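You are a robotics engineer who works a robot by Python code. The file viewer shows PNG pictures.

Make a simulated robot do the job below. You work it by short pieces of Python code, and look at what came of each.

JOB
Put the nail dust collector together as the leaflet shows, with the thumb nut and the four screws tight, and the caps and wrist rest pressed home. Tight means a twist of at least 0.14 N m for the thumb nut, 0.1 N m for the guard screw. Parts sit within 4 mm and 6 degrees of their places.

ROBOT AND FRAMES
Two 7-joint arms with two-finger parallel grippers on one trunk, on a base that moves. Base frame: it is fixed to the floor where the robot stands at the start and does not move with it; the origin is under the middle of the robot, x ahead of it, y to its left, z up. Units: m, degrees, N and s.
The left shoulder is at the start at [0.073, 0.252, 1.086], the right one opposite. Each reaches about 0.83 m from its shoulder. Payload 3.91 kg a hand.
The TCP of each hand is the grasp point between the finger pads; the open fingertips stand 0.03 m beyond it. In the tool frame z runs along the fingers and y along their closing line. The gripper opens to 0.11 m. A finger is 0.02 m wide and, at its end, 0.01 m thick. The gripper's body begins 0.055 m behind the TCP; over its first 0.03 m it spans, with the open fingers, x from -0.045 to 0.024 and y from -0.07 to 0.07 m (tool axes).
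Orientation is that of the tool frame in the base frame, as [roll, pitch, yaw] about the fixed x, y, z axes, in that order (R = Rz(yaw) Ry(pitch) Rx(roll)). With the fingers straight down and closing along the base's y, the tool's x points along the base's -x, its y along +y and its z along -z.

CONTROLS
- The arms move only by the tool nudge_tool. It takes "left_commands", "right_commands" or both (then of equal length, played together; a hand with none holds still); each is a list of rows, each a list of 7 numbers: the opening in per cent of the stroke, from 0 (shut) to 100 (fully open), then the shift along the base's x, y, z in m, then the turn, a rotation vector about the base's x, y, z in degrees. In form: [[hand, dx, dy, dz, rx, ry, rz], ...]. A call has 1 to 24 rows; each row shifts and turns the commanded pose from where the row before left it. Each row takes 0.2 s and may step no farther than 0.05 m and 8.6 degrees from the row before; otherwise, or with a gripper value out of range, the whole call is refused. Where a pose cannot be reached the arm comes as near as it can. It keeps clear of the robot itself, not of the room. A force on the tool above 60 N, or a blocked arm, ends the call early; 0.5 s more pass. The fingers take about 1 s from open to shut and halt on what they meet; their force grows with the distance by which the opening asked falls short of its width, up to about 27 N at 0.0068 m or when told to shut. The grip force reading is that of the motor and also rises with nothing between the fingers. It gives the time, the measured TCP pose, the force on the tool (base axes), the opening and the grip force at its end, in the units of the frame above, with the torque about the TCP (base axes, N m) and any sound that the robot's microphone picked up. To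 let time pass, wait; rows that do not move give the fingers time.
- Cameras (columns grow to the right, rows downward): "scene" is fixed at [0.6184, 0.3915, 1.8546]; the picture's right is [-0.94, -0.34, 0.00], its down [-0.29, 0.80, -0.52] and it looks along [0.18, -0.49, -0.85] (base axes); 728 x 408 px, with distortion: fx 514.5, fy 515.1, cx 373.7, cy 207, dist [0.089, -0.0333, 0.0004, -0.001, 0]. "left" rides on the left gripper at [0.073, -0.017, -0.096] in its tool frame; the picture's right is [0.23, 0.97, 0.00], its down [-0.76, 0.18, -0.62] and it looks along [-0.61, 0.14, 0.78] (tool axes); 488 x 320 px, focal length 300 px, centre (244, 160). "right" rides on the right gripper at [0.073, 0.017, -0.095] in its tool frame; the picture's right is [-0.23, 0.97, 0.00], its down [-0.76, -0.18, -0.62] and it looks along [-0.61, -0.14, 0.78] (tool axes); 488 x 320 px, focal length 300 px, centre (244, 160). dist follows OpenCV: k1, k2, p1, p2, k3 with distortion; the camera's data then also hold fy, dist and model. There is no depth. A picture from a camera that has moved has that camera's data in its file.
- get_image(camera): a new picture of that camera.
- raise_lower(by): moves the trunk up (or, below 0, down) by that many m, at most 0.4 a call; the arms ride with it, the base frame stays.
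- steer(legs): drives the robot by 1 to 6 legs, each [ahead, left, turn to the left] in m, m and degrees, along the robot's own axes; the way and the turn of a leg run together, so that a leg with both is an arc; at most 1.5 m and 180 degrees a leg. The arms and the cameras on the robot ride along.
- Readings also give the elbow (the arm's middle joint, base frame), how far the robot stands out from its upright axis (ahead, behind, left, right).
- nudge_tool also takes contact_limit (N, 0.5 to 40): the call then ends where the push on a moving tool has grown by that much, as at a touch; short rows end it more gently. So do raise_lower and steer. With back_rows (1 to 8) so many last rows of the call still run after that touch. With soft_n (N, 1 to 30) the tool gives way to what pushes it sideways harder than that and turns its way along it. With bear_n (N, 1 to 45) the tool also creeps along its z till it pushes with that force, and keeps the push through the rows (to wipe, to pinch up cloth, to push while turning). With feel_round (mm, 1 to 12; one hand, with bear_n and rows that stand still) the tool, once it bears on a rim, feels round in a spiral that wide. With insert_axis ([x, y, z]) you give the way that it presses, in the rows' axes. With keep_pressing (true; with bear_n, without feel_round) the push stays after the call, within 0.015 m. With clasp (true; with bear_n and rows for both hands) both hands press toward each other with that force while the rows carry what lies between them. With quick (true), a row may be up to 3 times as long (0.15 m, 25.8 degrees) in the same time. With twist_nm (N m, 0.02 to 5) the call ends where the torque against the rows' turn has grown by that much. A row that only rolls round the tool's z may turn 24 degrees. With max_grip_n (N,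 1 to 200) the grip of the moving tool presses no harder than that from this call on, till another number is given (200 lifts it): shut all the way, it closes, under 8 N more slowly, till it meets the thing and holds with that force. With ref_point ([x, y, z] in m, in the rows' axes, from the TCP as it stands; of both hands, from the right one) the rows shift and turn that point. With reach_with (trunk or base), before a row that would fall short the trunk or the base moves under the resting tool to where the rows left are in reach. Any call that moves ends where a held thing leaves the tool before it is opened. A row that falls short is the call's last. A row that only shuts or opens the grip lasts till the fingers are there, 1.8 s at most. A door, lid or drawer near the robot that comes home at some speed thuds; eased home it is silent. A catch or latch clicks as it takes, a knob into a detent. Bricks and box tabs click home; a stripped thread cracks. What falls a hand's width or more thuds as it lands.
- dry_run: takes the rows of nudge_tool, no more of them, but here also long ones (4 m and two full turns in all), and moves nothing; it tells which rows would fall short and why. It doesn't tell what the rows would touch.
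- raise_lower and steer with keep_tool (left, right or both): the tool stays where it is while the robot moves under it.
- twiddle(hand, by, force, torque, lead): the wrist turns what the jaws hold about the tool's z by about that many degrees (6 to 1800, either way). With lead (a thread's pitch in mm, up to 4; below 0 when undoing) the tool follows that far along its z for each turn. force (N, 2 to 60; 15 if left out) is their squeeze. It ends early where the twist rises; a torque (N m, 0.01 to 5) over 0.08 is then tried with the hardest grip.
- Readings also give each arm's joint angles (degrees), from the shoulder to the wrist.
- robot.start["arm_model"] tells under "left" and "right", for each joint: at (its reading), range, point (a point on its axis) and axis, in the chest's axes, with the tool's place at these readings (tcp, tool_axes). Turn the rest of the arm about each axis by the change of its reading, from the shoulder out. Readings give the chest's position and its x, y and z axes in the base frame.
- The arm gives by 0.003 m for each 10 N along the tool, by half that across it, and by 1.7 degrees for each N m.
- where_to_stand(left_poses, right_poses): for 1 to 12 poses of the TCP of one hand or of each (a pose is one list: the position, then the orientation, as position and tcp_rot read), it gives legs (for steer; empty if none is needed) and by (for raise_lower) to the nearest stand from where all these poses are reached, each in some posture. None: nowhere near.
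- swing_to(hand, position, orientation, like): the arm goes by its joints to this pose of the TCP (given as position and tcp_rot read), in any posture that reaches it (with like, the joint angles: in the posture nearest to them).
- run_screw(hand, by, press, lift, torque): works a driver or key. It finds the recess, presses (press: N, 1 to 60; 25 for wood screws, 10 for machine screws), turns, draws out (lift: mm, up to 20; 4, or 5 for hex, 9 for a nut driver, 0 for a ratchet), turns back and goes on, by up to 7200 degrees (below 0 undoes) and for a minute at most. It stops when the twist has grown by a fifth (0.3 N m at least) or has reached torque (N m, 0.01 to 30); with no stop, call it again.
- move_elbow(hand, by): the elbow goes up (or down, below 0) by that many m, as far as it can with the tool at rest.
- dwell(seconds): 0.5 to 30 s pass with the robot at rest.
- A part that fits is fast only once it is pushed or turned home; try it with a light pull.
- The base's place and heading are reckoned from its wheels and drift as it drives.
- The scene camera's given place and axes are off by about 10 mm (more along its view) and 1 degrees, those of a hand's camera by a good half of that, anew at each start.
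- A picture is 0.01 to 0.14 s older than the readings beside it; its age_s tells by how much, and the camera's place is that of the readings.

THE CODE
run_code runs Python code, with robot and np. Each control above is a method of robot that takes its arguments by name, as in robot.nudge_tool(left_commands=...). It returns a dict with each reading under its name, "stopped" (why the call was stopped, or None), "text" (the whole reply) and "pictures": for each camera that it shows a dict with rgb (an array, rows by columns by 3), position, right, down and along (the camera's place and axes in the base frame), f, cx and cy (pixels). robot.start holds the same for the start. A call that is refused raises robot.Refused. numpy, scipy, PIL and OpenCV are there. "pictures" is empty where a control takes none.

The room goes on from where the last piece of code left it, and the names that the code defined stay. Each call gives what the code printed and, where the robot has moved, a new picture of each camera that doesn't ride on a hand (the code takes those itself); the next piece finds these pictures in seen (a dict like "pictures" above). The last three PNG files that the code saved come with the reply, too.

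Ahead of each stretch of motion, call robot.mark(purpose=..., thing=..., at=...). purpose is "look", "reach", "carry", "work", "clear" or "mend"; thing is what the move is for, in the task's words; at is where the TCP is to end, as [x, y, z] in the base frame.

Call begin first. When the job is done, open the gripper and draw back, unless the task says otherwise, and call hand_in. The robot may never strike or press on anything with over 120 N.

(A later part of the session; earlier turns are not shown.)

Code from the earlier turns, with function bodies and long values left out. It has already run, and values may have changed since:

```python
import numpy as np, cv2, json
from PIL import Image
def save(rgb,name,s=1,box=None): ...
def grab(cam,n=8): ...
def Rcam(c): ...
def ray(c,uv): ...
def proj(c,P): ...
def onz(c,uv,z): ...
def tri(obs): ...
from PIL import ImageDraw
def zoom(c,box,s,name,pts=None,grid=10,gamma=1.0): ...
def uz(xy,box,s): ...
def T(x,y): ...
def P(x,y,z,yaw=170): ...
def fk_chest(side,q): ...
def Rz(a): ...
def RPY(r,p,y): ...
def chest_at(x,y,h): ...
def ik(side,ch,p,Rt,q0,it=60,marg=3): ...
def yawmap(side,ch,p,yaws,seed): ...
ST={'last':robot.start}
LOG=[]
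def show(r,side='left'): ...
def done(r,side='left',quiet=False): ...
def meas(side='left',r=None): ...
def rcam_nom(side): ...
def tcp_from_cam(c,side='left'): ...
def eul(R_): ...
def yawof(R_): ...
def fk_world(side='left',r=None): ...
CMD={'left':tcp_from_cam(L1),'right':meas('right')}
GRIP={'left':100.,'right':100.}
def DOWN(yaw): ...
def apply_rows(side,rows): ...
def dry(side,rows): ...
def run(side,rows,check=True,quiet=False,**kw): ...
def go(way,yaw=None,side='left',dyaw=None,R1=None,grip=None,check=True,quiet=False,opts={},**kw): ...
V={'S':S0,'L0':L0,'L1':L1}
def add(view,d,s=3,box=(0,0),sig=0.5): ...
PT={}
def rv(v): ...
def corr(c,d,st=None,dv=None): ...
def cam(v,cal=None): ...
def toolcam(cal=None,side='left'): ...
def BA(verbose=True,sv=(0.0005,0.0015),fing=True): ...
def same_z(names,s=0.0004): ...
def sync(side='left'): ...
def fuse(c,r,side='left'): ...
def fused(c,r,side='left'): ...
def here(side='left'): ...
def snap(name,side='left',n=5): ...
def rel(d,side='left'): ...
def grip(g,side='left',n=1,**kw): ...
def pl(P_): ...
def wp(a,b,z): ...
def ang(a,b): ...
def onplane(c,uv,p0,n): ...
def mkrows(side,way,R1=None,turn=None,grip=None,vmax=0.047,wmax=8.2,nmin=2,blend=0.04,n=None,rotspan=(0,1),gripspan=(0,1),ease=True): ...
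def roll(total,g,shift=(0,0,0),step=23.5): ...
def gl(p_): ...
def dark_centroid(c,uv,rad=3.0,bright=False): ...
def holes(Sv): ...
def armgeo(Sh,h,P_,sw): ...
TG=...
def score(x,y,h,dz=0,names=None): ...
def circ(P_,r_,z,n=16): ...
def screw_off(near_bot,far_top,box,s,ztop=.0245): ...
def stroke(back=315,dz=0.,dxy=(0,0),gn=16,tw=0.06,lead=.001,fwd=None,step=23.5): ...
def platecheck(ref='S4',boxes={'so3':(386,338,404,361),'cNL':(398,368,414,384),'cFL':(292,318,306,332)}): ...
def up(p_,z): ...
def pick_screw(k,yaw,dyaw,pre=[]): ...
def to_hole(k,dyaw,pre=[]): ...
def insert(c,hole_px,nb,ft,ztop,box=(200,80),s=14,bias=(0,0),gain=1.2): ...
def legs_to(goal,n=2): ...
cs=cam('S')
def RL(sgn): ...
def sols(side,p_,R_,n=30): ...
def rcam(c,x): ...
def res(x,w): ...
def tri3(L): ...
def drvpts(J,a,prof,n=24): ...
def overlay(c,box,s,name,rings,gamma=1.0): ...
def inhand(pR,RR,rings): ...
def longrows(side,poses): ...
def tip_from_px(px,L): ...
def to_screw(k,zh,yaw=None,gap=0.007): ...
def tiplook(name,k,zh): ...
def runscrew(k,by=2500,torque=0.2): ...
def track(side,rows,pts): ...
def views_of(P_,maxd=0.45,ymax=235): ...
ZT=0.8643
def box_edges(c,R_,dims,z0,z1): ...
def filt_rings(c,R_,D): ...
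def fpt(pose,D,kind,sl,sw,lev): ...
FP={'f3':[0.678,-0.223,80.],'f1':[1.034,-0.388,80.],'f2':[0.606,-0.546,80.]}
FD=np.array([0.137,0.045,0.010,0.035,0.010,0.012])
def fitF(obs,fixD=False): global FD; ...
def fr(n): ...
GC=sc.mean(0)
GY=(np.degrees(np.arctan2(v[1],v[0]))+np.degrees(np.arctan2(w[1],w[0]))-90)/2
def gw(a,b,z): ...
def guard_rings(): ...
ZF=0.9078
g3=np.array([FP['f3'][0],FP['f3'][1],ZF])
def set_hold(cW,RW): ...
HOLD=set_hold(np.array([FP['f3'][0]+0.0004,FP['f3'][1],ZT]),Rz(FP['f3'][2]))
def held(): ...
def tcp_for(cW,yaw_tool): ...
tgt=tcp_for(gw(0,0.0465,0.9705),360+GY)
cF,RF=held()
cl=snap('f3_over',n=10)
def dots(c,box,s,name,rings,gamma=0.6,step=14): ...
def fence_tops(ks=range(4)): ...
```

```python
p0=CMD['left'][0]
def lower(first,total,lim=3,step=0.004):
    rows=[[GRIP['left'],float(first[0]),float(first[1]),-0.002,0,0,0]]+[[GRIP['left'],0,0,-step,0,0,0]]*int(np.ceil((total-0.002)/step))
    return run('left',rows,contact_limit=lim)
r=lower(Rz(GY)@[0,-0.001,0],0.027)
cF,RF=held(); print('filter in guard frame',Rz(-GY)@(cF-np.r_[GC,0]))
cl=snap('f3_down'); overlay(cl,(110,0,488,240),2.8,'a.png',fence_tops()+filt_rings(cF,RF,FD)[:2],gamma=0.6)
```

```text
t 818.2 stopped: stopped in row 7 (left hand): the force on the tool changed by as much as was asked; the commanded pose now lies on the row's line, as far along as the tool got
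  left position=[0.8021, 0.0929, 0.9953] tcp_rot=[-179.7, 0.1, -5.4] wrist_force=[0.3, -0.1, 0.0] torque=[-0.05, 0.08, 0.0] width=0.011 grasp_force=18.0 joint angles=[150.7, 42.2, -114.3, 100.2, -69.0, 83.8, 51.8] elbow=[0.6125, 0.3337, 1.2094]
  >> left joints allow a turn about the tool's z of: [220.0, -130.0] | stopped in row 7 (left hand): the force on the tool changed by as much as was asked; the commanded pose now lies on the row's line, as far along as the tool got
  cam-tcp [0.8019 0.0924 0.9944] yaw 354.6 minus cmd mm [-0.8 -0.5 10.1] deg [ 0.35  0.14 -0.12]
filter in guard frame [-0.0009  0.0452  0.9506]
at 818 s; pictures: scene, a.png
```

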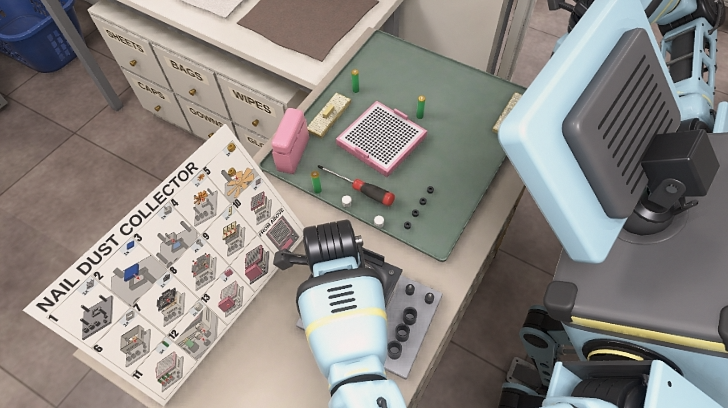

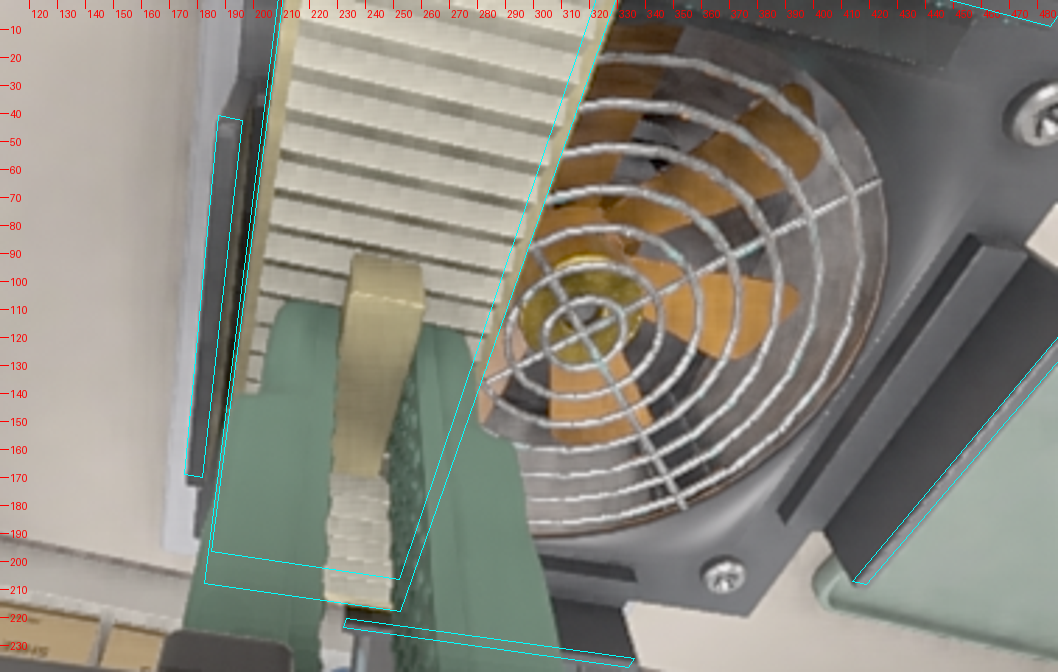

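```python
c_=cam(V['f3_over'])
b=onz(c_,(438.5,70.2),0.9423); print(Rz(-GY)@(b-np.r_[GC,0]))
for z in (0.946,0.947,0.948,0.949,0.95): print(z,proj(c_,np.array([b[0],b[1],z])).round(1))
b2=onz(c_,(331.2,184.6),0.9423); print(Rz(-GY)@(b2-np.r_[GC,0]))
for z in (0.946,0.947,0.948,0.949,0.95): print(z,proj(c_,np.array([b2[0],b2[1],z])).round(1))
r=robot.dwell(seconds=0.6); done(r)
```

```text
[ 0.0359 -0.0615  0.9423]
0.946 [[441.8  72.8]]
0.947 [[442.7  73.5]]
0.948 [[443.6  74.2]]
0.949 [[444.6  75. ]]
0.95 [[445.5  75.7]]
[-0.0614 -0.0367  0.9423]
0.946 [[332.3 188. ]]
0.947 [[332.6 188.9]]
0.948 [[332.9 189.9]]
0.949 [[333.2 190.8]]
0.95 [[333.5 191.8]]
t 818.8 stopped: None
  left position=[0.8035, 0.0932, 0.994] tcp_rot=[-179.7, 0.1, -5.4] wrist_force=[0.4, 0.5, 0.7] torque=[0.0, 0.03, 0.02] width=0.011 grasp_force=17.7 joint angles=[150.7, 42.2, -114.3, 100.0, -69.0, 83.9, 51.7] elbow=[0.6125, 0.3337, 1.2094]
at 819 s; pictures: scene
```

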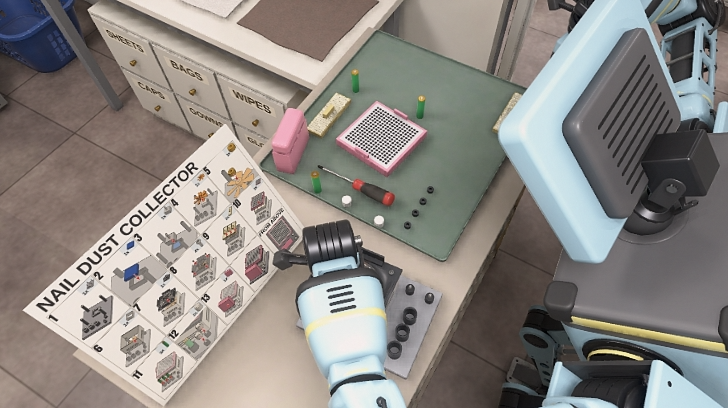

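```python
CMD['left']=here('left')
d=Rz(GY)@[0.0003,0.0007,0]
r=run('left',[[0.,float(d[0]),float(d[1]),-0.001,0,0,0]]+[[0.,0,0,-0.001,0,0,0]]*4,contact_limit=3)
cF,RF=held(); print('filter in guard frame',Rz(-GY)@(cF-np.r_[GC,0]))
cl=snap('f3_down'); overlay(cl,(110,0,488,240),2.8,'a.png',fence_tops()+filt_rings(cF,RF,FD)[:2],gamma=0.6)
```

```text
t 820.1 stopped: stopped in row 4 (left hand): the force on the tool changed by as much as was asked; the commanded pose now lies on the row's line, as far along as the tool got
  left position=[0.803, 0.0937, 0.994] tcp_rot=[-179.7, 0.1, -5.4] wrist_force=[-0.4, -0.9, 0.3] torque=[-0.04, 0.01, 0.03] width=0.011 grasp_force=17.5 joint angles=[150.6, 42.3, -114.2, 100.1, -69.1, 83.9, 51.7] elbow=[0.6127, 0.3329, 1.2091]
  >> left joints allow a turn about the tool's z of: [220.0, -130.0] | stopped in row 4 (left hand): the force on the tool changed by as much as was asked; the commanded pose now lies on the row's line, as far along as the tool got
  cam-tcp [0.8028 0.0932 0.9939] yaw 354.7 minus cmd mm [-0.8 -0.2  4.9] deg [-0.01 -0.01 -0.01]
filter in guard frame [-0.      0.0461  0.9502]
at 820 s; pictures: scene, a.png
```

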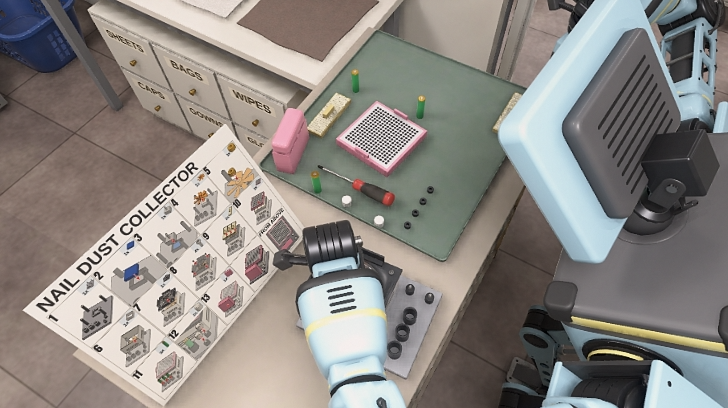

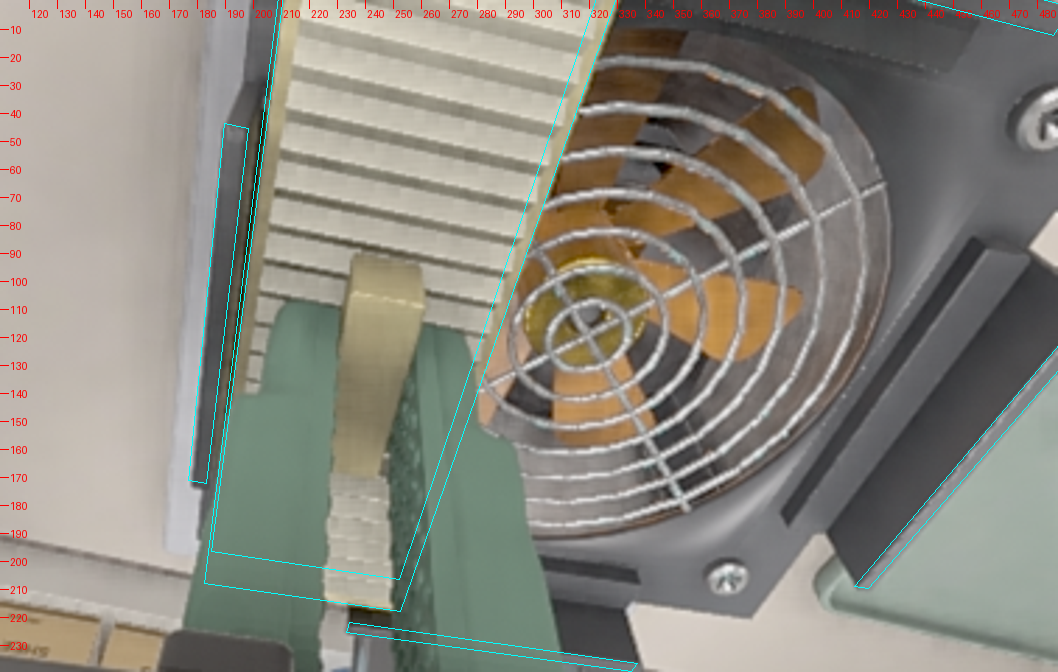

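```python
p0=CMD['left'][0]
robot.mark(purpose='clear',thing='filter (first)',at=[float(x) for x in up(p0,1.04)])
rows=[[25.,0,0,0,0,0,0]]; GRIP['left']=25.
rows+=mkrows('left',[up(p0,1.04)],grip=28,vmax=0.02)
r=run('left',rows)
cl=snap('f3_placed',n=8)
overlay(cl,(130,0,488,240),3,'a.png',fence_tops()+filt_rings(gw(0,0.0461,0.9485),Rz(GY),FD),gamma=0.6)
last=None
for l in LOG:
    b=l.get('robot x, y, heading')
    if b and (last is None or np.abs(np.array(b)-last).max()>0.3 or np.abs(np.array(b[:2])-last[:2]).max()>0.005): print(l['time_s'],b,l.get('stands out'),l['stopped']); last=np.array(b)
print(score(0.232,-0.34,-40)); print({k:np.round(v,3).tolist() for k,v in TG.items()})
```

```text
t 822.0 stopped: None
  left position=[0.804, 0.0941, 1.0404] tcp_rot=[-179.7, 0.1, -5.4] wrist_force=[0.4, 1.0, 0.2] torque=[0.01, -0.03, 0.01] width=0.03 grasp_force=0.1 joint angles=[153.8, 41.5, -111.3, 97.0, -65.8, 89.4, 50.4] elbow=[0.609, 0.332, 1.2248]
  >> left joints allow a turn about the tool's z of: [220.0, -130.0]
  cam-tcp [0.8033 0.0931 1.0404] yaw 354.7 minus cmd mm [ 0.4 -0.2  0.4] deg [ 0.01 -0.   -0.02]
3.0 [0.2122, -0.3256, -57.1] [0.516, 0.307, 0.429, 0.551] None
355.0 [0.2719, -0.0944, -5.1] [0.608, 0.307, 0.345, 0.551] None
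{'s1': 6.9, 's4': 9.7, 'f3': -4.8, 'f2': 27.1, 'f1': 11.5, 'bat1': 2.9, 'rest': 6.1, 'rest up': 11.6, 'pNR': 15.2, 'pNRhi': 15.0, 'pNL': 11.9, 'pNLhi': 11.8, 'pFL': 20.0, 'so1': 4.3, 'so1hi': 4.7, 'so3': 3.0, 'so3hi': 3.8, 'pin1': 2.4, 'pin1hi': 4.4, 'resthi': 4.1}
{'s1': [0.731, -0.262, 0.905], 's4': [0.751, -0.156, 0.905], 'f3': [0.678, -0.223, 0.905], 'f2': [0.606, -0.546, 0.905], 'f1': [1.034, -0.388, 0.905], 'bat1': [1.004, -0.496, 0.94], 'rest': [1.07, -0.25, 0.965], 'rest up': [1.05, -0.25, 1.02], 'pNR': [0.738, -0.005, 0.975], 'pNRhi': [0.738, -0.005, 1.01], 'pNL': [0.748, 0.109, 0.975], 'pNLhi': [0.748, 0.109, 1.01], 'pFL': [0.862, 0.1, 1.0], 'so1': [0.681, 0.043, 0.96], 'so1hi': [0.681, 0.043, 1.0], 'so3': [0.688, 0.115, 0.96], 'so3hi': [0.688, 0.115, 1.0], 'pin1': [0.657, -0.006, 0.93], 'pin1hi': [0.657, -0.006, 0.97], 'resthi': [0.685, 0.079, 1.06]}
at 822 s; pictures: scene, a.png
```

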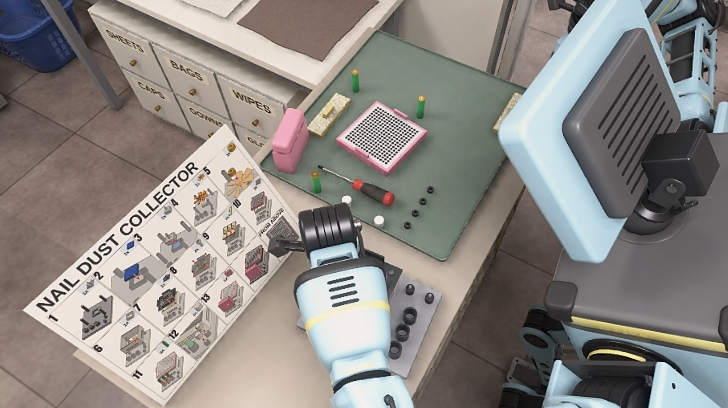

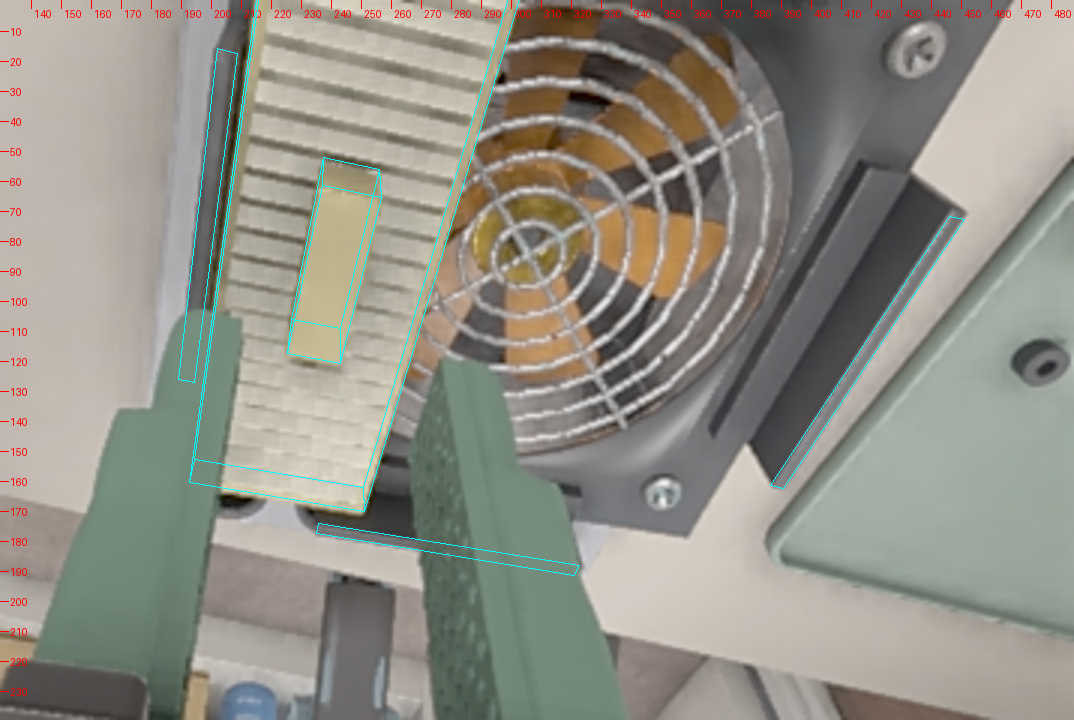

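```python
V['S8']=grab('scene',8); c2=dict(cs); c2['rgb']=V['S8']['rgb']
x,y,h=ST['last']['robot x, y, heading']
def ringb(x,y,h,r,z): return np.array([[x+r*np.cos(t),y+r*np.sin(t),z] for t in np.linspace(0,2*np.pi,72)])
n_=np.array([0.983,-0.182,0]); t_=np.array([0.182,0.983,0])
edge=lambda d,z: np.array([n_*d+t_*s+[0,0,z] for s in np.linspace(-0.55,0.6,12)])
zoom(c2,(400,200,728,408),3.2,'a.png',grid=20,gamma=0.6,pts=proj(cs,np.r_[ringb(x,y,h,0.30,0.1),edge(0.593,0.0),edge(0.593,0.86)]))
c_=cam(V['l_guard8']); 
for k in ('f3_placed','f3_hov','t_NR'):
    pass
c_=cam(V['f3_hov']); zoom(c_,(0,0,488,320),2.2,'b.png',grid=50,gamma=0.6)
c_=cam(V['L64']); zoom(c_,(0,0,488,320),2.2,'c.png',grid=50,gamma=0.6)
```

```text
at 822 s; pictures: a.png, b.png, c.png
```

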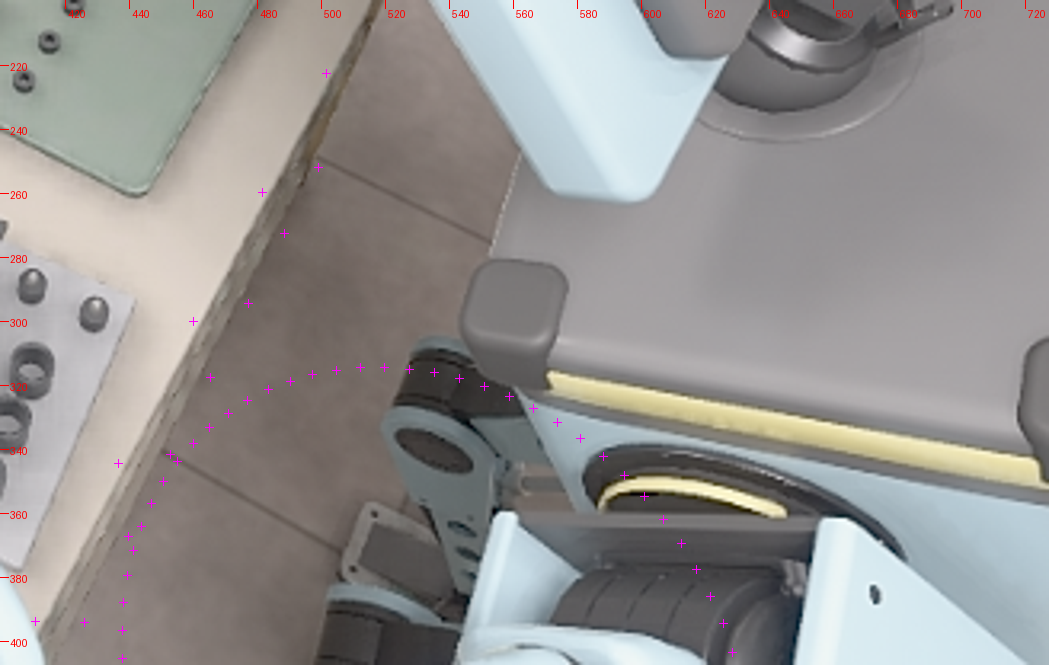

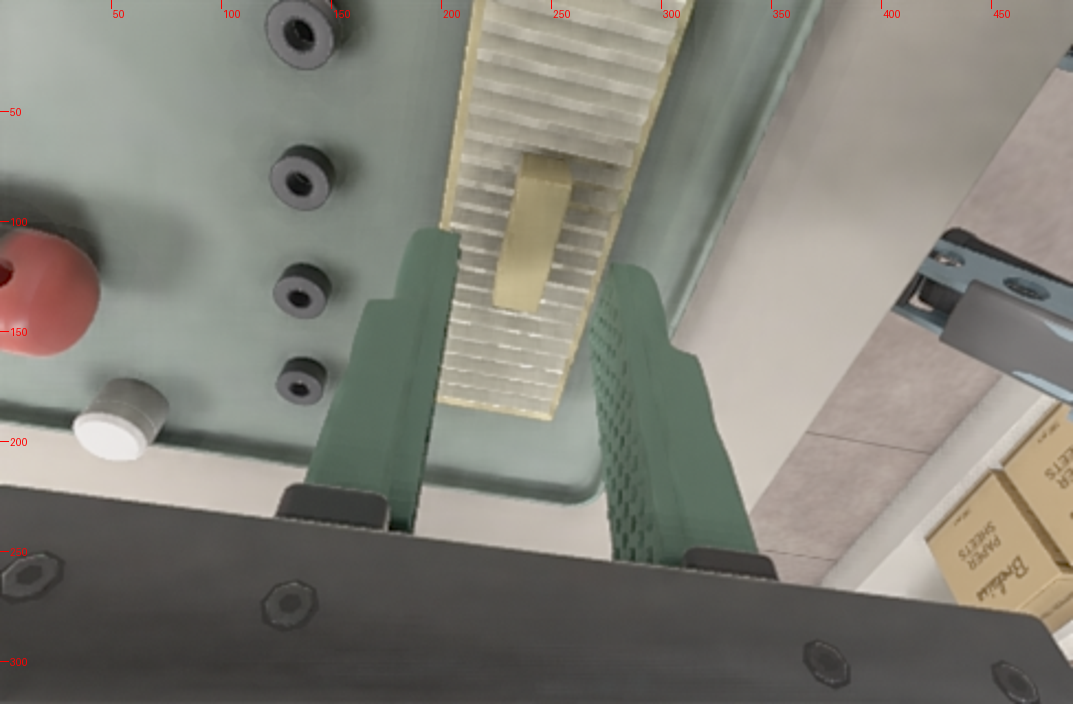

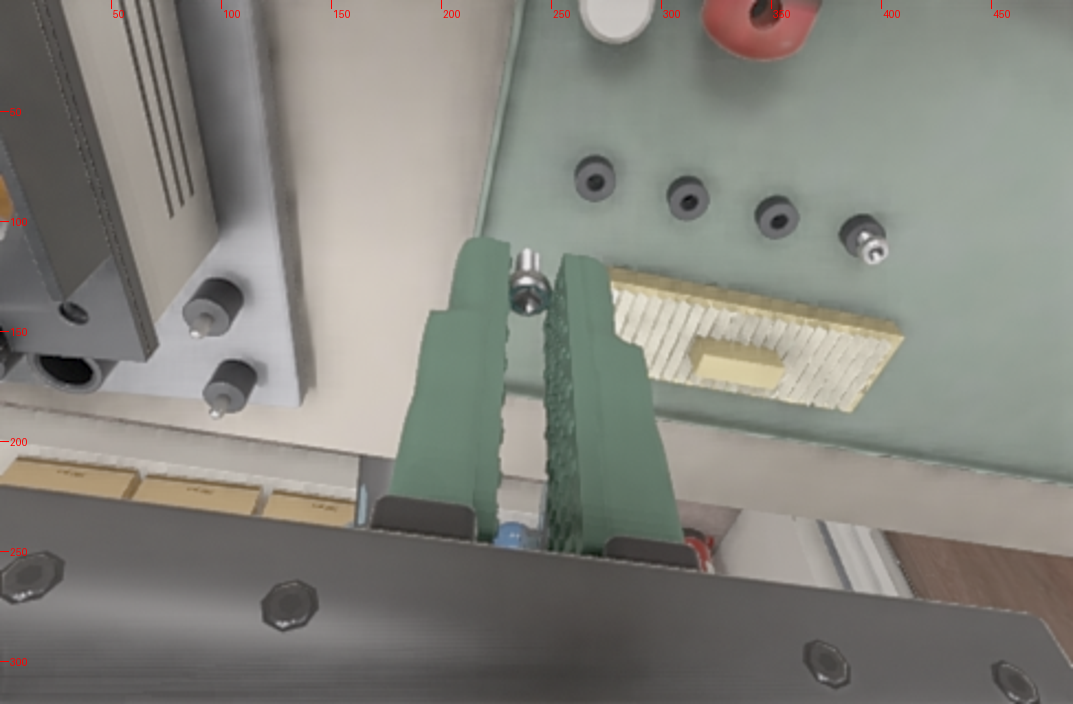

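```python
for px in [(719,250),(727,215),(722,275),(727,100),(650,2)]: print(px,onz(cs,px,0).round(2))
def ride(P_,goal):
    x,y,h=ST['last']['robot x, y, heading']; return np.r_[goal[:2],0]+Rz(goal[2]-h)@(np.array(P_)-[x,y,0])
SC=(0.232,-0.34,-40)
for k in ('left_position','left_elbow','right_position','right_elbow'): print(k,ride(ST['last'][k],SC).round(3))
print(ST['last']['stands out'],legs_to(SC))
```

```text
(719, 250) [-0.3  -0.95  0.  ]
(727, 215) [-0.33 -1.13 -0.  ]
(722, 275) [-0.32 -0.84  0.  ]
(727, 100) [-0.31 -1.78  0.  ]
(650, 2) [ 0.08 -2.39  0.  ]
left_position [ 0.776 -0.49   1.04 ]
left_elbow [ 0.752 -0.183  1.225]
right_position [ 0.218 -0.813  1.08 ]
right_elbow [-0.056 -0.853  1.128]
[0.62, 0.306, 0.529, 0.649] [[0.010010534623429686, -0.12449027337726752, -17.45], [0.0468811626357392, -0.11575921371068075, -17.45]]
at 822 s; pictures: none, as the robot has not moved
```

```python
robot.mark(purpose='reach',thing='filter (second)',at=[0.776,-0.49,1.04])
r=robot.steer(legs=legs_to(SC)); done(r); print(r['robot x, y, heading'],r['stands out'],r['text'].split('chest axes')[1])
CURST=3; CMD['left']=here('left'); CMD['right']=here('right')
CH=(np.array(r['chest position']),np.array(r['chest axes']).T)
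cl=snap('C0'); 
marks=np.array([[0.8213,-0.4684,0.928],[0.678,-0.223,0.8643],[0.786,-0.412,0.885],[0.836,-0.264,0.885]])
overlay(cl,(0,0,488,320),2.2,'a.png',fr('f2')+[circ_ for circ_ in []]); zoom(cl,(0,0,488,320),2.2,'b.png',pts=proj(cl,marks),grid=50)
```

```text
t 825.3 stopped: None
  left position=[0.7711, -0.4956, 1.0402] tcp_rot=[-179.7, 0.1, -40.4] wrist_force=[-0.5, 0.9, 0.5] torque=[0.02, 0.0, -0.01] width=0.03 grasp_force=0.2 joint angles=[153.8, 41.5, -111.3, 97.0, -65.8, 89.3, 50.4] elbow=[0.7467, -0.1875, 1.2257]
[0.228, -0.3382, -40.3] [0.62, 0.306, 0.528, 0.649] : [[0.6568, -0.5549, -0.5105], [0.6456, 0.7637, 0.0005], [0.3896, -0.3299, 0.8599]]
at 825 s; pictures: scene, a.png, b.png
```

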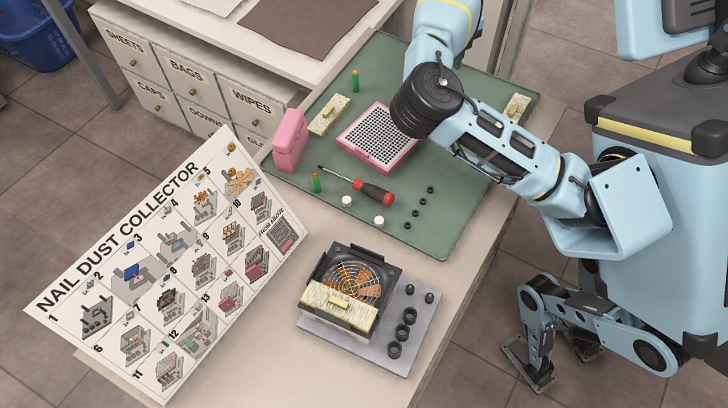

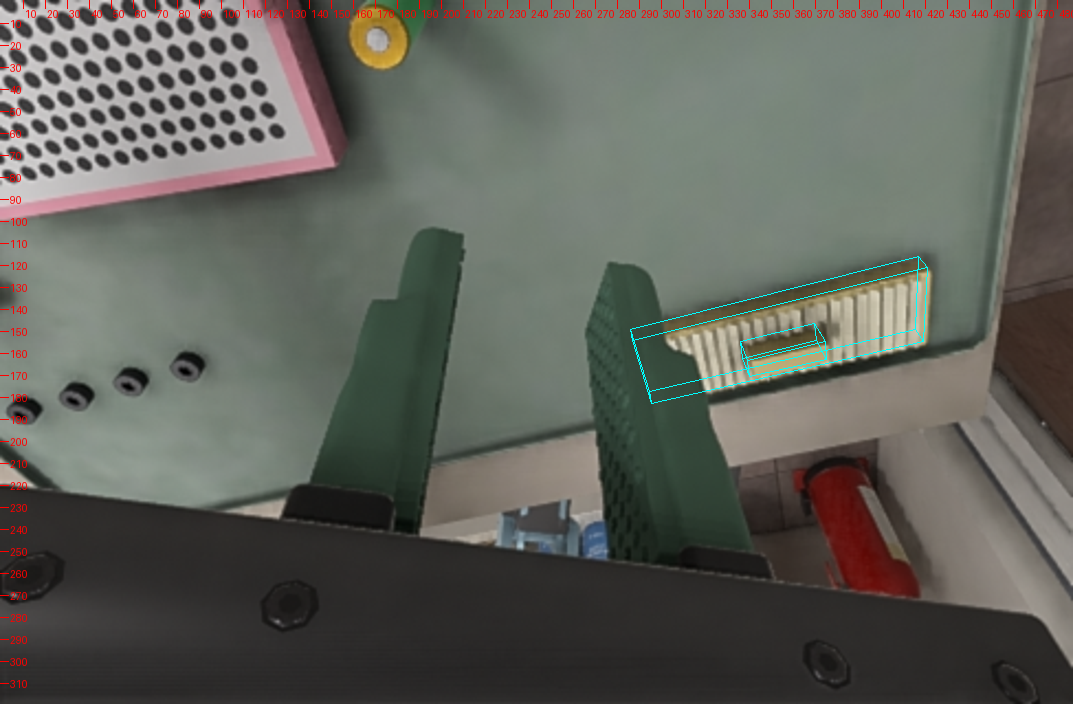

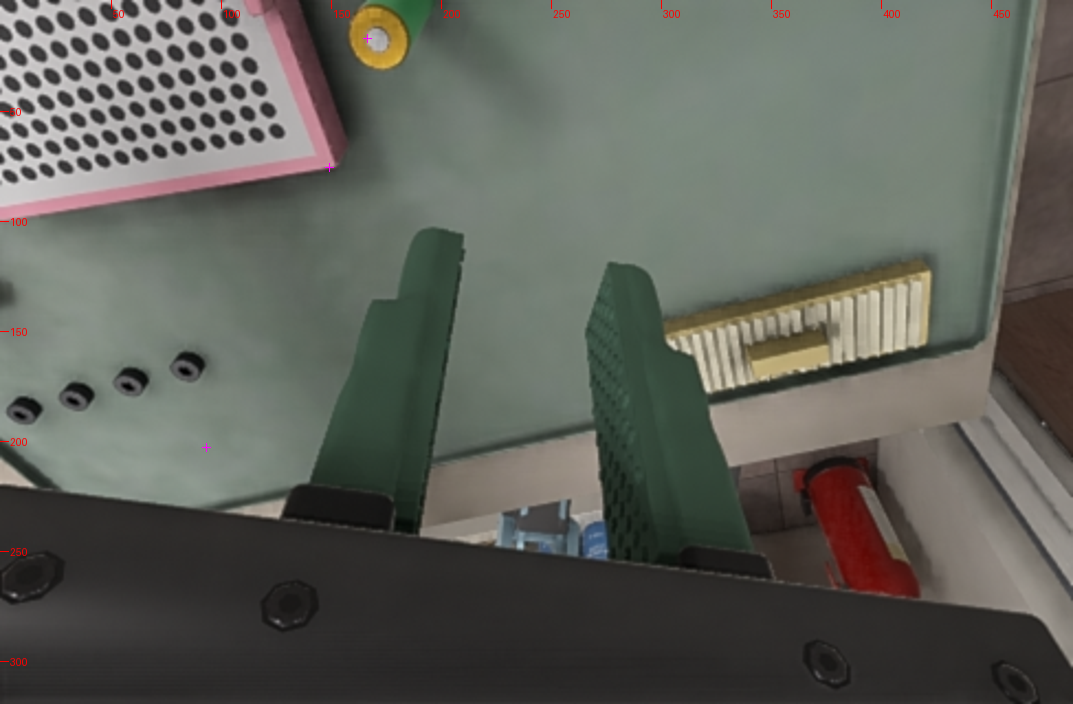

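```python
print({k:np.round(v,4).tolist() for k,v in PT.items()})
cl=snap('C0',n=8)
zoom(cl,(295,110,430,185),8,'a.png',grid=5)
zoom(cl,(0,140,110,205),9,'b.png',grid=5,gamma=0.7)
zoom(cl,(110,0,210,90),10,'c.png',grid=5)
```

```text
{'fan': [0.7375, -0.5749, 0.8814], 'gNR': [0.8943, -0.6309, 0.8725], 'gNL': [0.9212, -0.5192, 0.8727], 'gFL': [1.0332, -0.546, 0.8724], 'gC': [0.9635, -0.588, 0.8716], 'padNR': [0.8189, -0.666, 0.8706], 'padNL': [0.817, -0.6267, 0.8705], 'padFL': [0.8564, -0.6249, 0.8706], 'padFR': [0.8582, -0.6643, 0.8706], 'gFR': [1.0054, -0.6573, 0.8726], 'bat2': [0.8214, -0.4685, 0.9284], 'nut': [1.0476, -0.4991, 0.8754], 'bat1': [1.0043, -0.4959, 0.9282], 'hFR': [0.7396, -0.4844, 0.9296], 'pNR': [0.7378, -0.0049, 0.9393], 'pNL': [0.7482, 0.1094, 0.9392], 'cNR': [0.6358, -0.0294, 0.8715], 'cNL': [0.6514, 0.1514, 0.8714], 'cFL': [0.8844, 0.1312, 0.8715], 'grFL': [0.9831, -0.3143, 0.8859], 'mT': [0.8612, -0.513, 0.9128], 'pFR': [0.8521, -0.0152, 0.9394], 'mA': [0.8705, -0.5383, 0.8854], 'mB': [0.8359, -0.5226, 0.8851], 'mC': [0.8513, -0.4882, 0.8849], 'mD': [0.8861, -0.5038, 0.8851], 'hFL': [0.7646, -0.3477, 0.9298], 'grNR': [0.7862, -0.4121, 0.8856], 's1': [0.731, -0.2626, 0.8796], 's2': [0.7379, -0.2275, 0.8796], 's3': [0.7444, -0.192, 0.8796], 'cap2': [0.812, -0.1561, 0.8801], 'drvT': [0.9993, -0.2354, 0.8682], 'grNL': [0.8363, -0.2643, 0.8848], 'bat3': [0.9735, -0.1759, 0.9283], 'cFR': [0.8688, -0.0493, 0.8715], 'pin1': [0.6573, -0.006, 0.899], 'pin2': [0.699, -0.01, 0.8993], 'so1': [0.6815, 0.0435, 0.9007], 'so2': [0.6846, 0.0793, 0.9009], 'so3': [0.688, 0.1149, 0.9007], 'kFR': [0.8222, 0.0207, 0.888], 'kNR': [0.773, 0.025, 0.8879], 'kNL': [0.7771, 0.0743, 0.8878], 'kFL': [0.8264, 0.0697, 0.8879], 's4': [0.7508, -0.1564, 0.8797], 'pFL': [0.8623, 0.1003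, 0.9393], 'hNL': [0.6281, -0.3224, 0.9297]}
at 825 s; pictures: a.png, b.png, c.png
```

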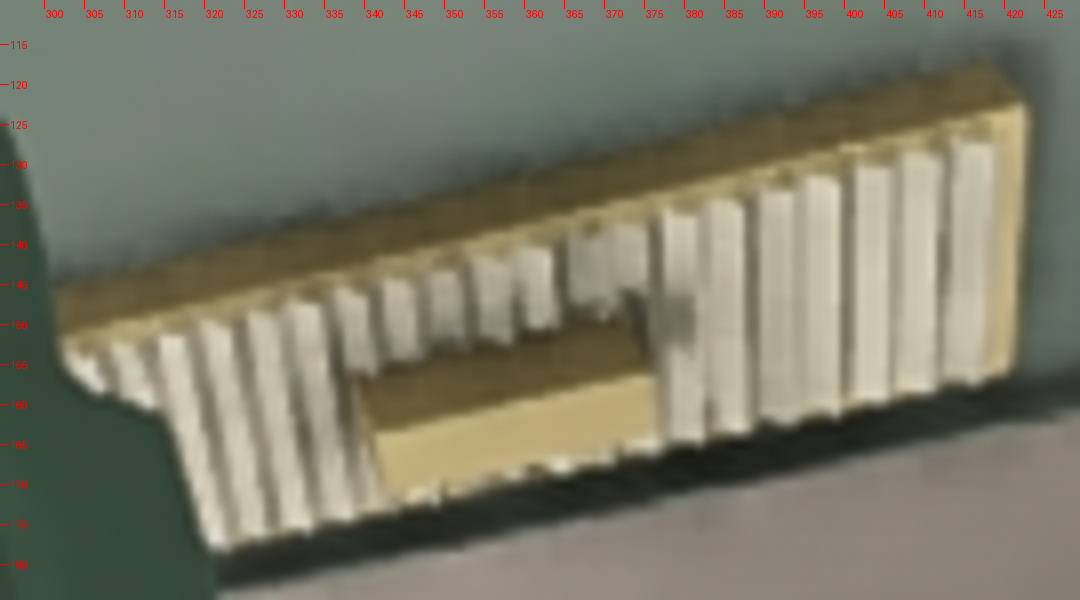

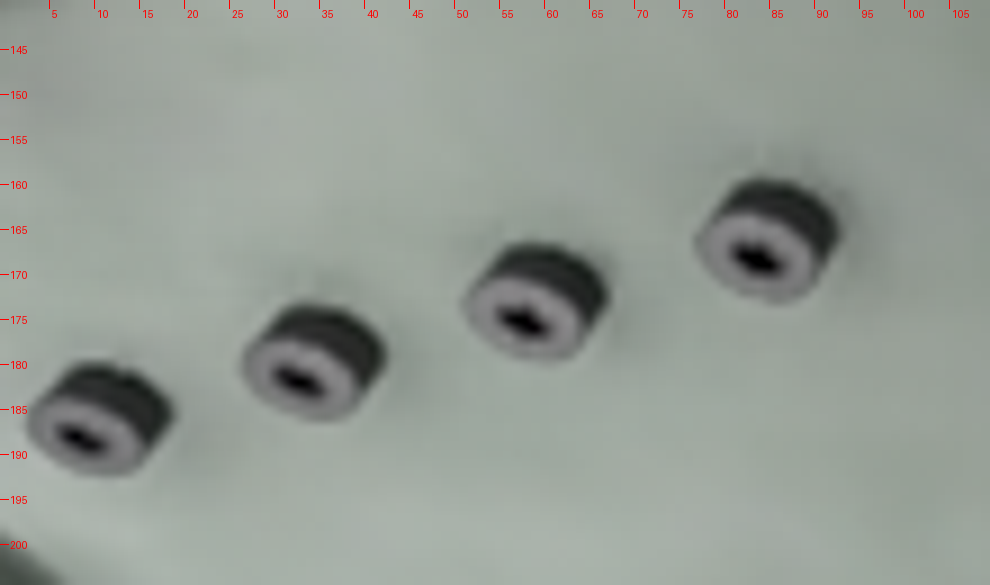

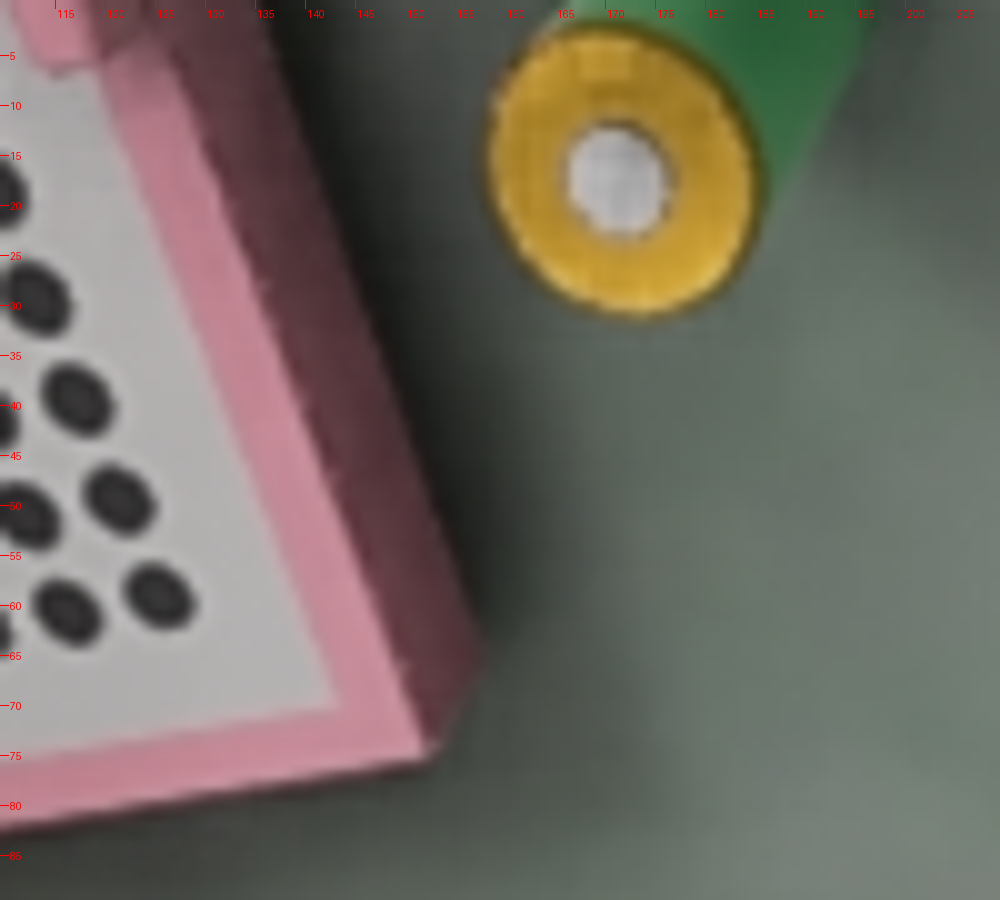

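```python
obsD=[('bat2',(171.3,17.3),0.9284),('grNR',(152.2,75.5),0.8856),('s1',(83.5,168),0.8743),('s2',(57.7,175),0.8743),('s3',(32.8,181.8),0.8743),('s4',(8.8,188),0.8743)]
for k,px,z in obsD: print(k,((onz(cl,px,z)-PT[k])*1000).round(1))
ob2=[('f2',cl,'b',-1,-1,1,(422.7,122.3)),('f2',cl,'b',-1,1,1,(421,156.2)),('f2',cl,'b',-1,-1,0,(418,117)),('f2',cl,'t',1,-1,1,(341,163.5)),('f2',cl,'t',-1,-1,1,(376.3,155.7)),('f2',cl,'t',1,1,1,(343,172))]
s_=fitF(ob2,fixD=True); print(s_.fun[:-6].round(1))
g2=np.array([FP['f2'][0],FP['f2'][1],ZF])
rows=mkrows('left',[up(g2,1.0),up(g2,0.935)],R1=DOWN(FP['f2'][2]+180),blend=0.06); print(len(rows),dry('left',rows))
```

```text
bat2 [-1.6 -2.6 -0. ]
grNR [-1.1 -2.4 -0. ]
s1 [ 0.9 -5.7 -5.3]
s2 [ 0.5 -6.  -5.3]
s3 [ 0.3 -6.4 -5.3]
s4 [ 0.8 -7.3 -5.4]
{'f2': [0.6038, -0.5473, 79.8372]} [138.7  45.4   9.9  36.4  11.2  14.6] rms 0.4
[ 0.2 -0.1 -0.  -0.5  0.6  0.2 -0.   0.6  0.   0.2 -0.8 -0.3]
11 every row is in reach
at 825 s; pictures: scene
```

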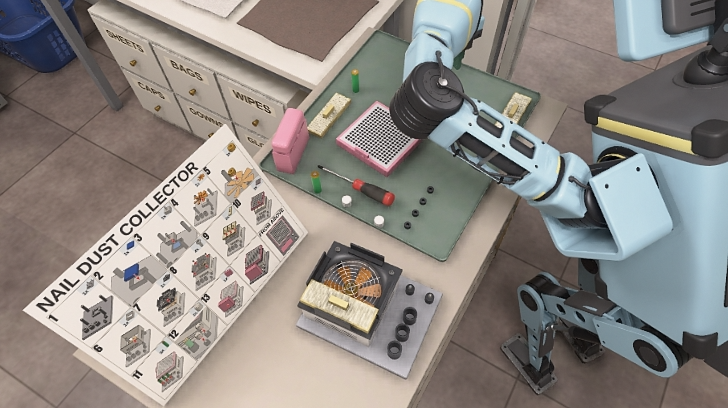

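```python
c_=cam(V['l_back']); zoom(c_,(180,0,400,130),4.5,'a.png',grid=10)
c_=cam(V['l_ho']); zoom(c_,(180,0,400,130),4.5,'b.png',grid=10)
c2=dict(cs); c2['rgb']=V['S']['rgb']; zoom(c2,(440,0,580,120),7,'c.png',grid=10)
```

```text
at 825 s; pictures: a.png, b.png, c.png
```

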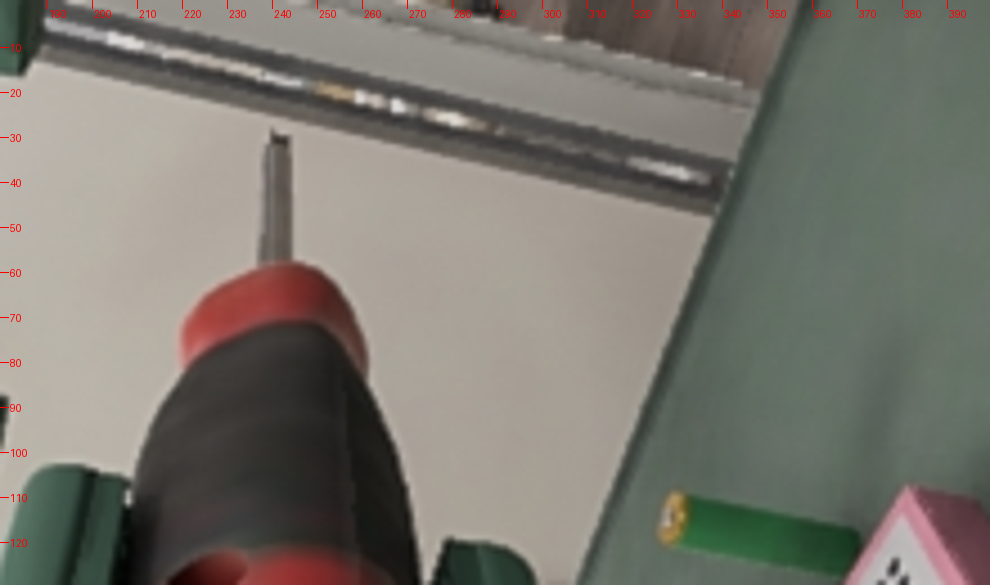

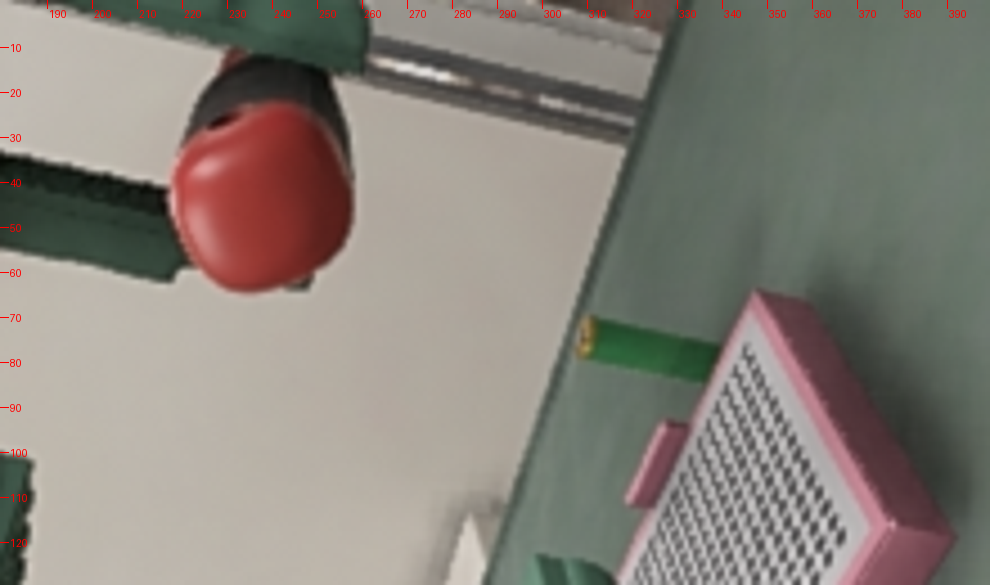

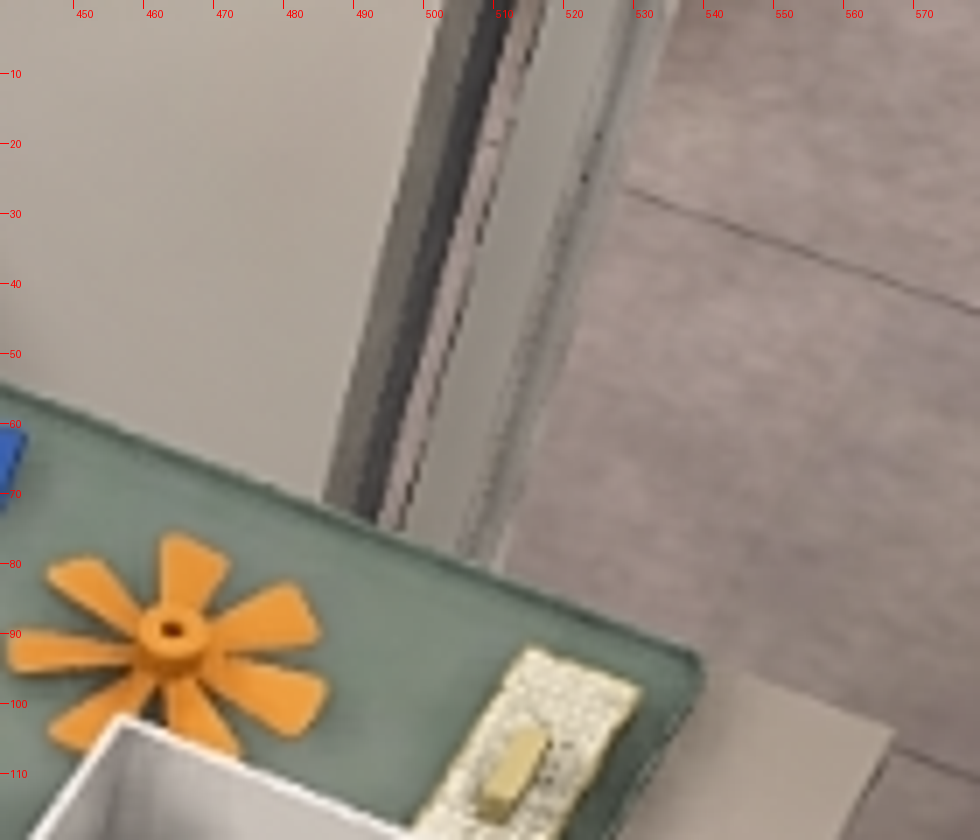

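```python
def vedge(obs):
    A=[];b=[]
    for c_,px in obs:
        d=ray(c_,px); n=np.array([-d[1],d[0]]); n/=np.linalg.norm(n); A.append(n); b.append(n@np.array(c_['position'])[:2])
    return np.linalg.lstsq(np.array(A),np.array(b),rcond=None)[0]
cb=cam(V['l_back']); ch_=cam(V['l_ho'])
print(vedge([(cb,(337,47)),(cb,(190,13)),(ch_,(317,31.5)),(cs,(485.5,70.5)),(cs,(502,1))]))
print(vedge([(cb,(345,18)),(ch_,(326,8)),(cs,(511.5,80)),(cs,(536,1))]))
```

```text
[ 0.7255 -0.9424]
[ 0.6367 -1.0914]
at 825 s; pictures: none, as the robot has not moved
```

```python
robot.mark(purpose='reach',thing='filter (second)',at=[float(x) for x in g2])
r=go([up(g2,1.0),up(g2,0.935)],yaw=FP['f2'][2]+180,rotspan=(0,0.8),blend=0.06)
cl=snap('f2_hov'); overlay(cl,(140,0,340,220),5,'a.png',fr('f2'))
```

```text
t 828.4 stopped: None
  left position=[0.6039, -0.5462, 0.9346] tcp_rot=[179.8, 0.0, -100.2] wrist_force=[-0.1, 0.6, -0.3] torque=[-0.01, -0.02, 0.0] width=0.03 grasp_force=0.1 joint angles=[141.1, 27.9, -106.0, 116.1, -75.9, 76.9, 24.0] elbow=[0.7501, -0.2807, 1.1883]
  >> left joints allow a turn about the tool's z of: [190.0, -160.0]
  cam-tcp [ 0.6041 -0.5456  0.9347] yaw 259.8 minus cmd mm [ 0.3  1.7 -0.3] deg [ 0.09  0.18 -0.04]
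at 828 s; pictures: scene, a.png
```

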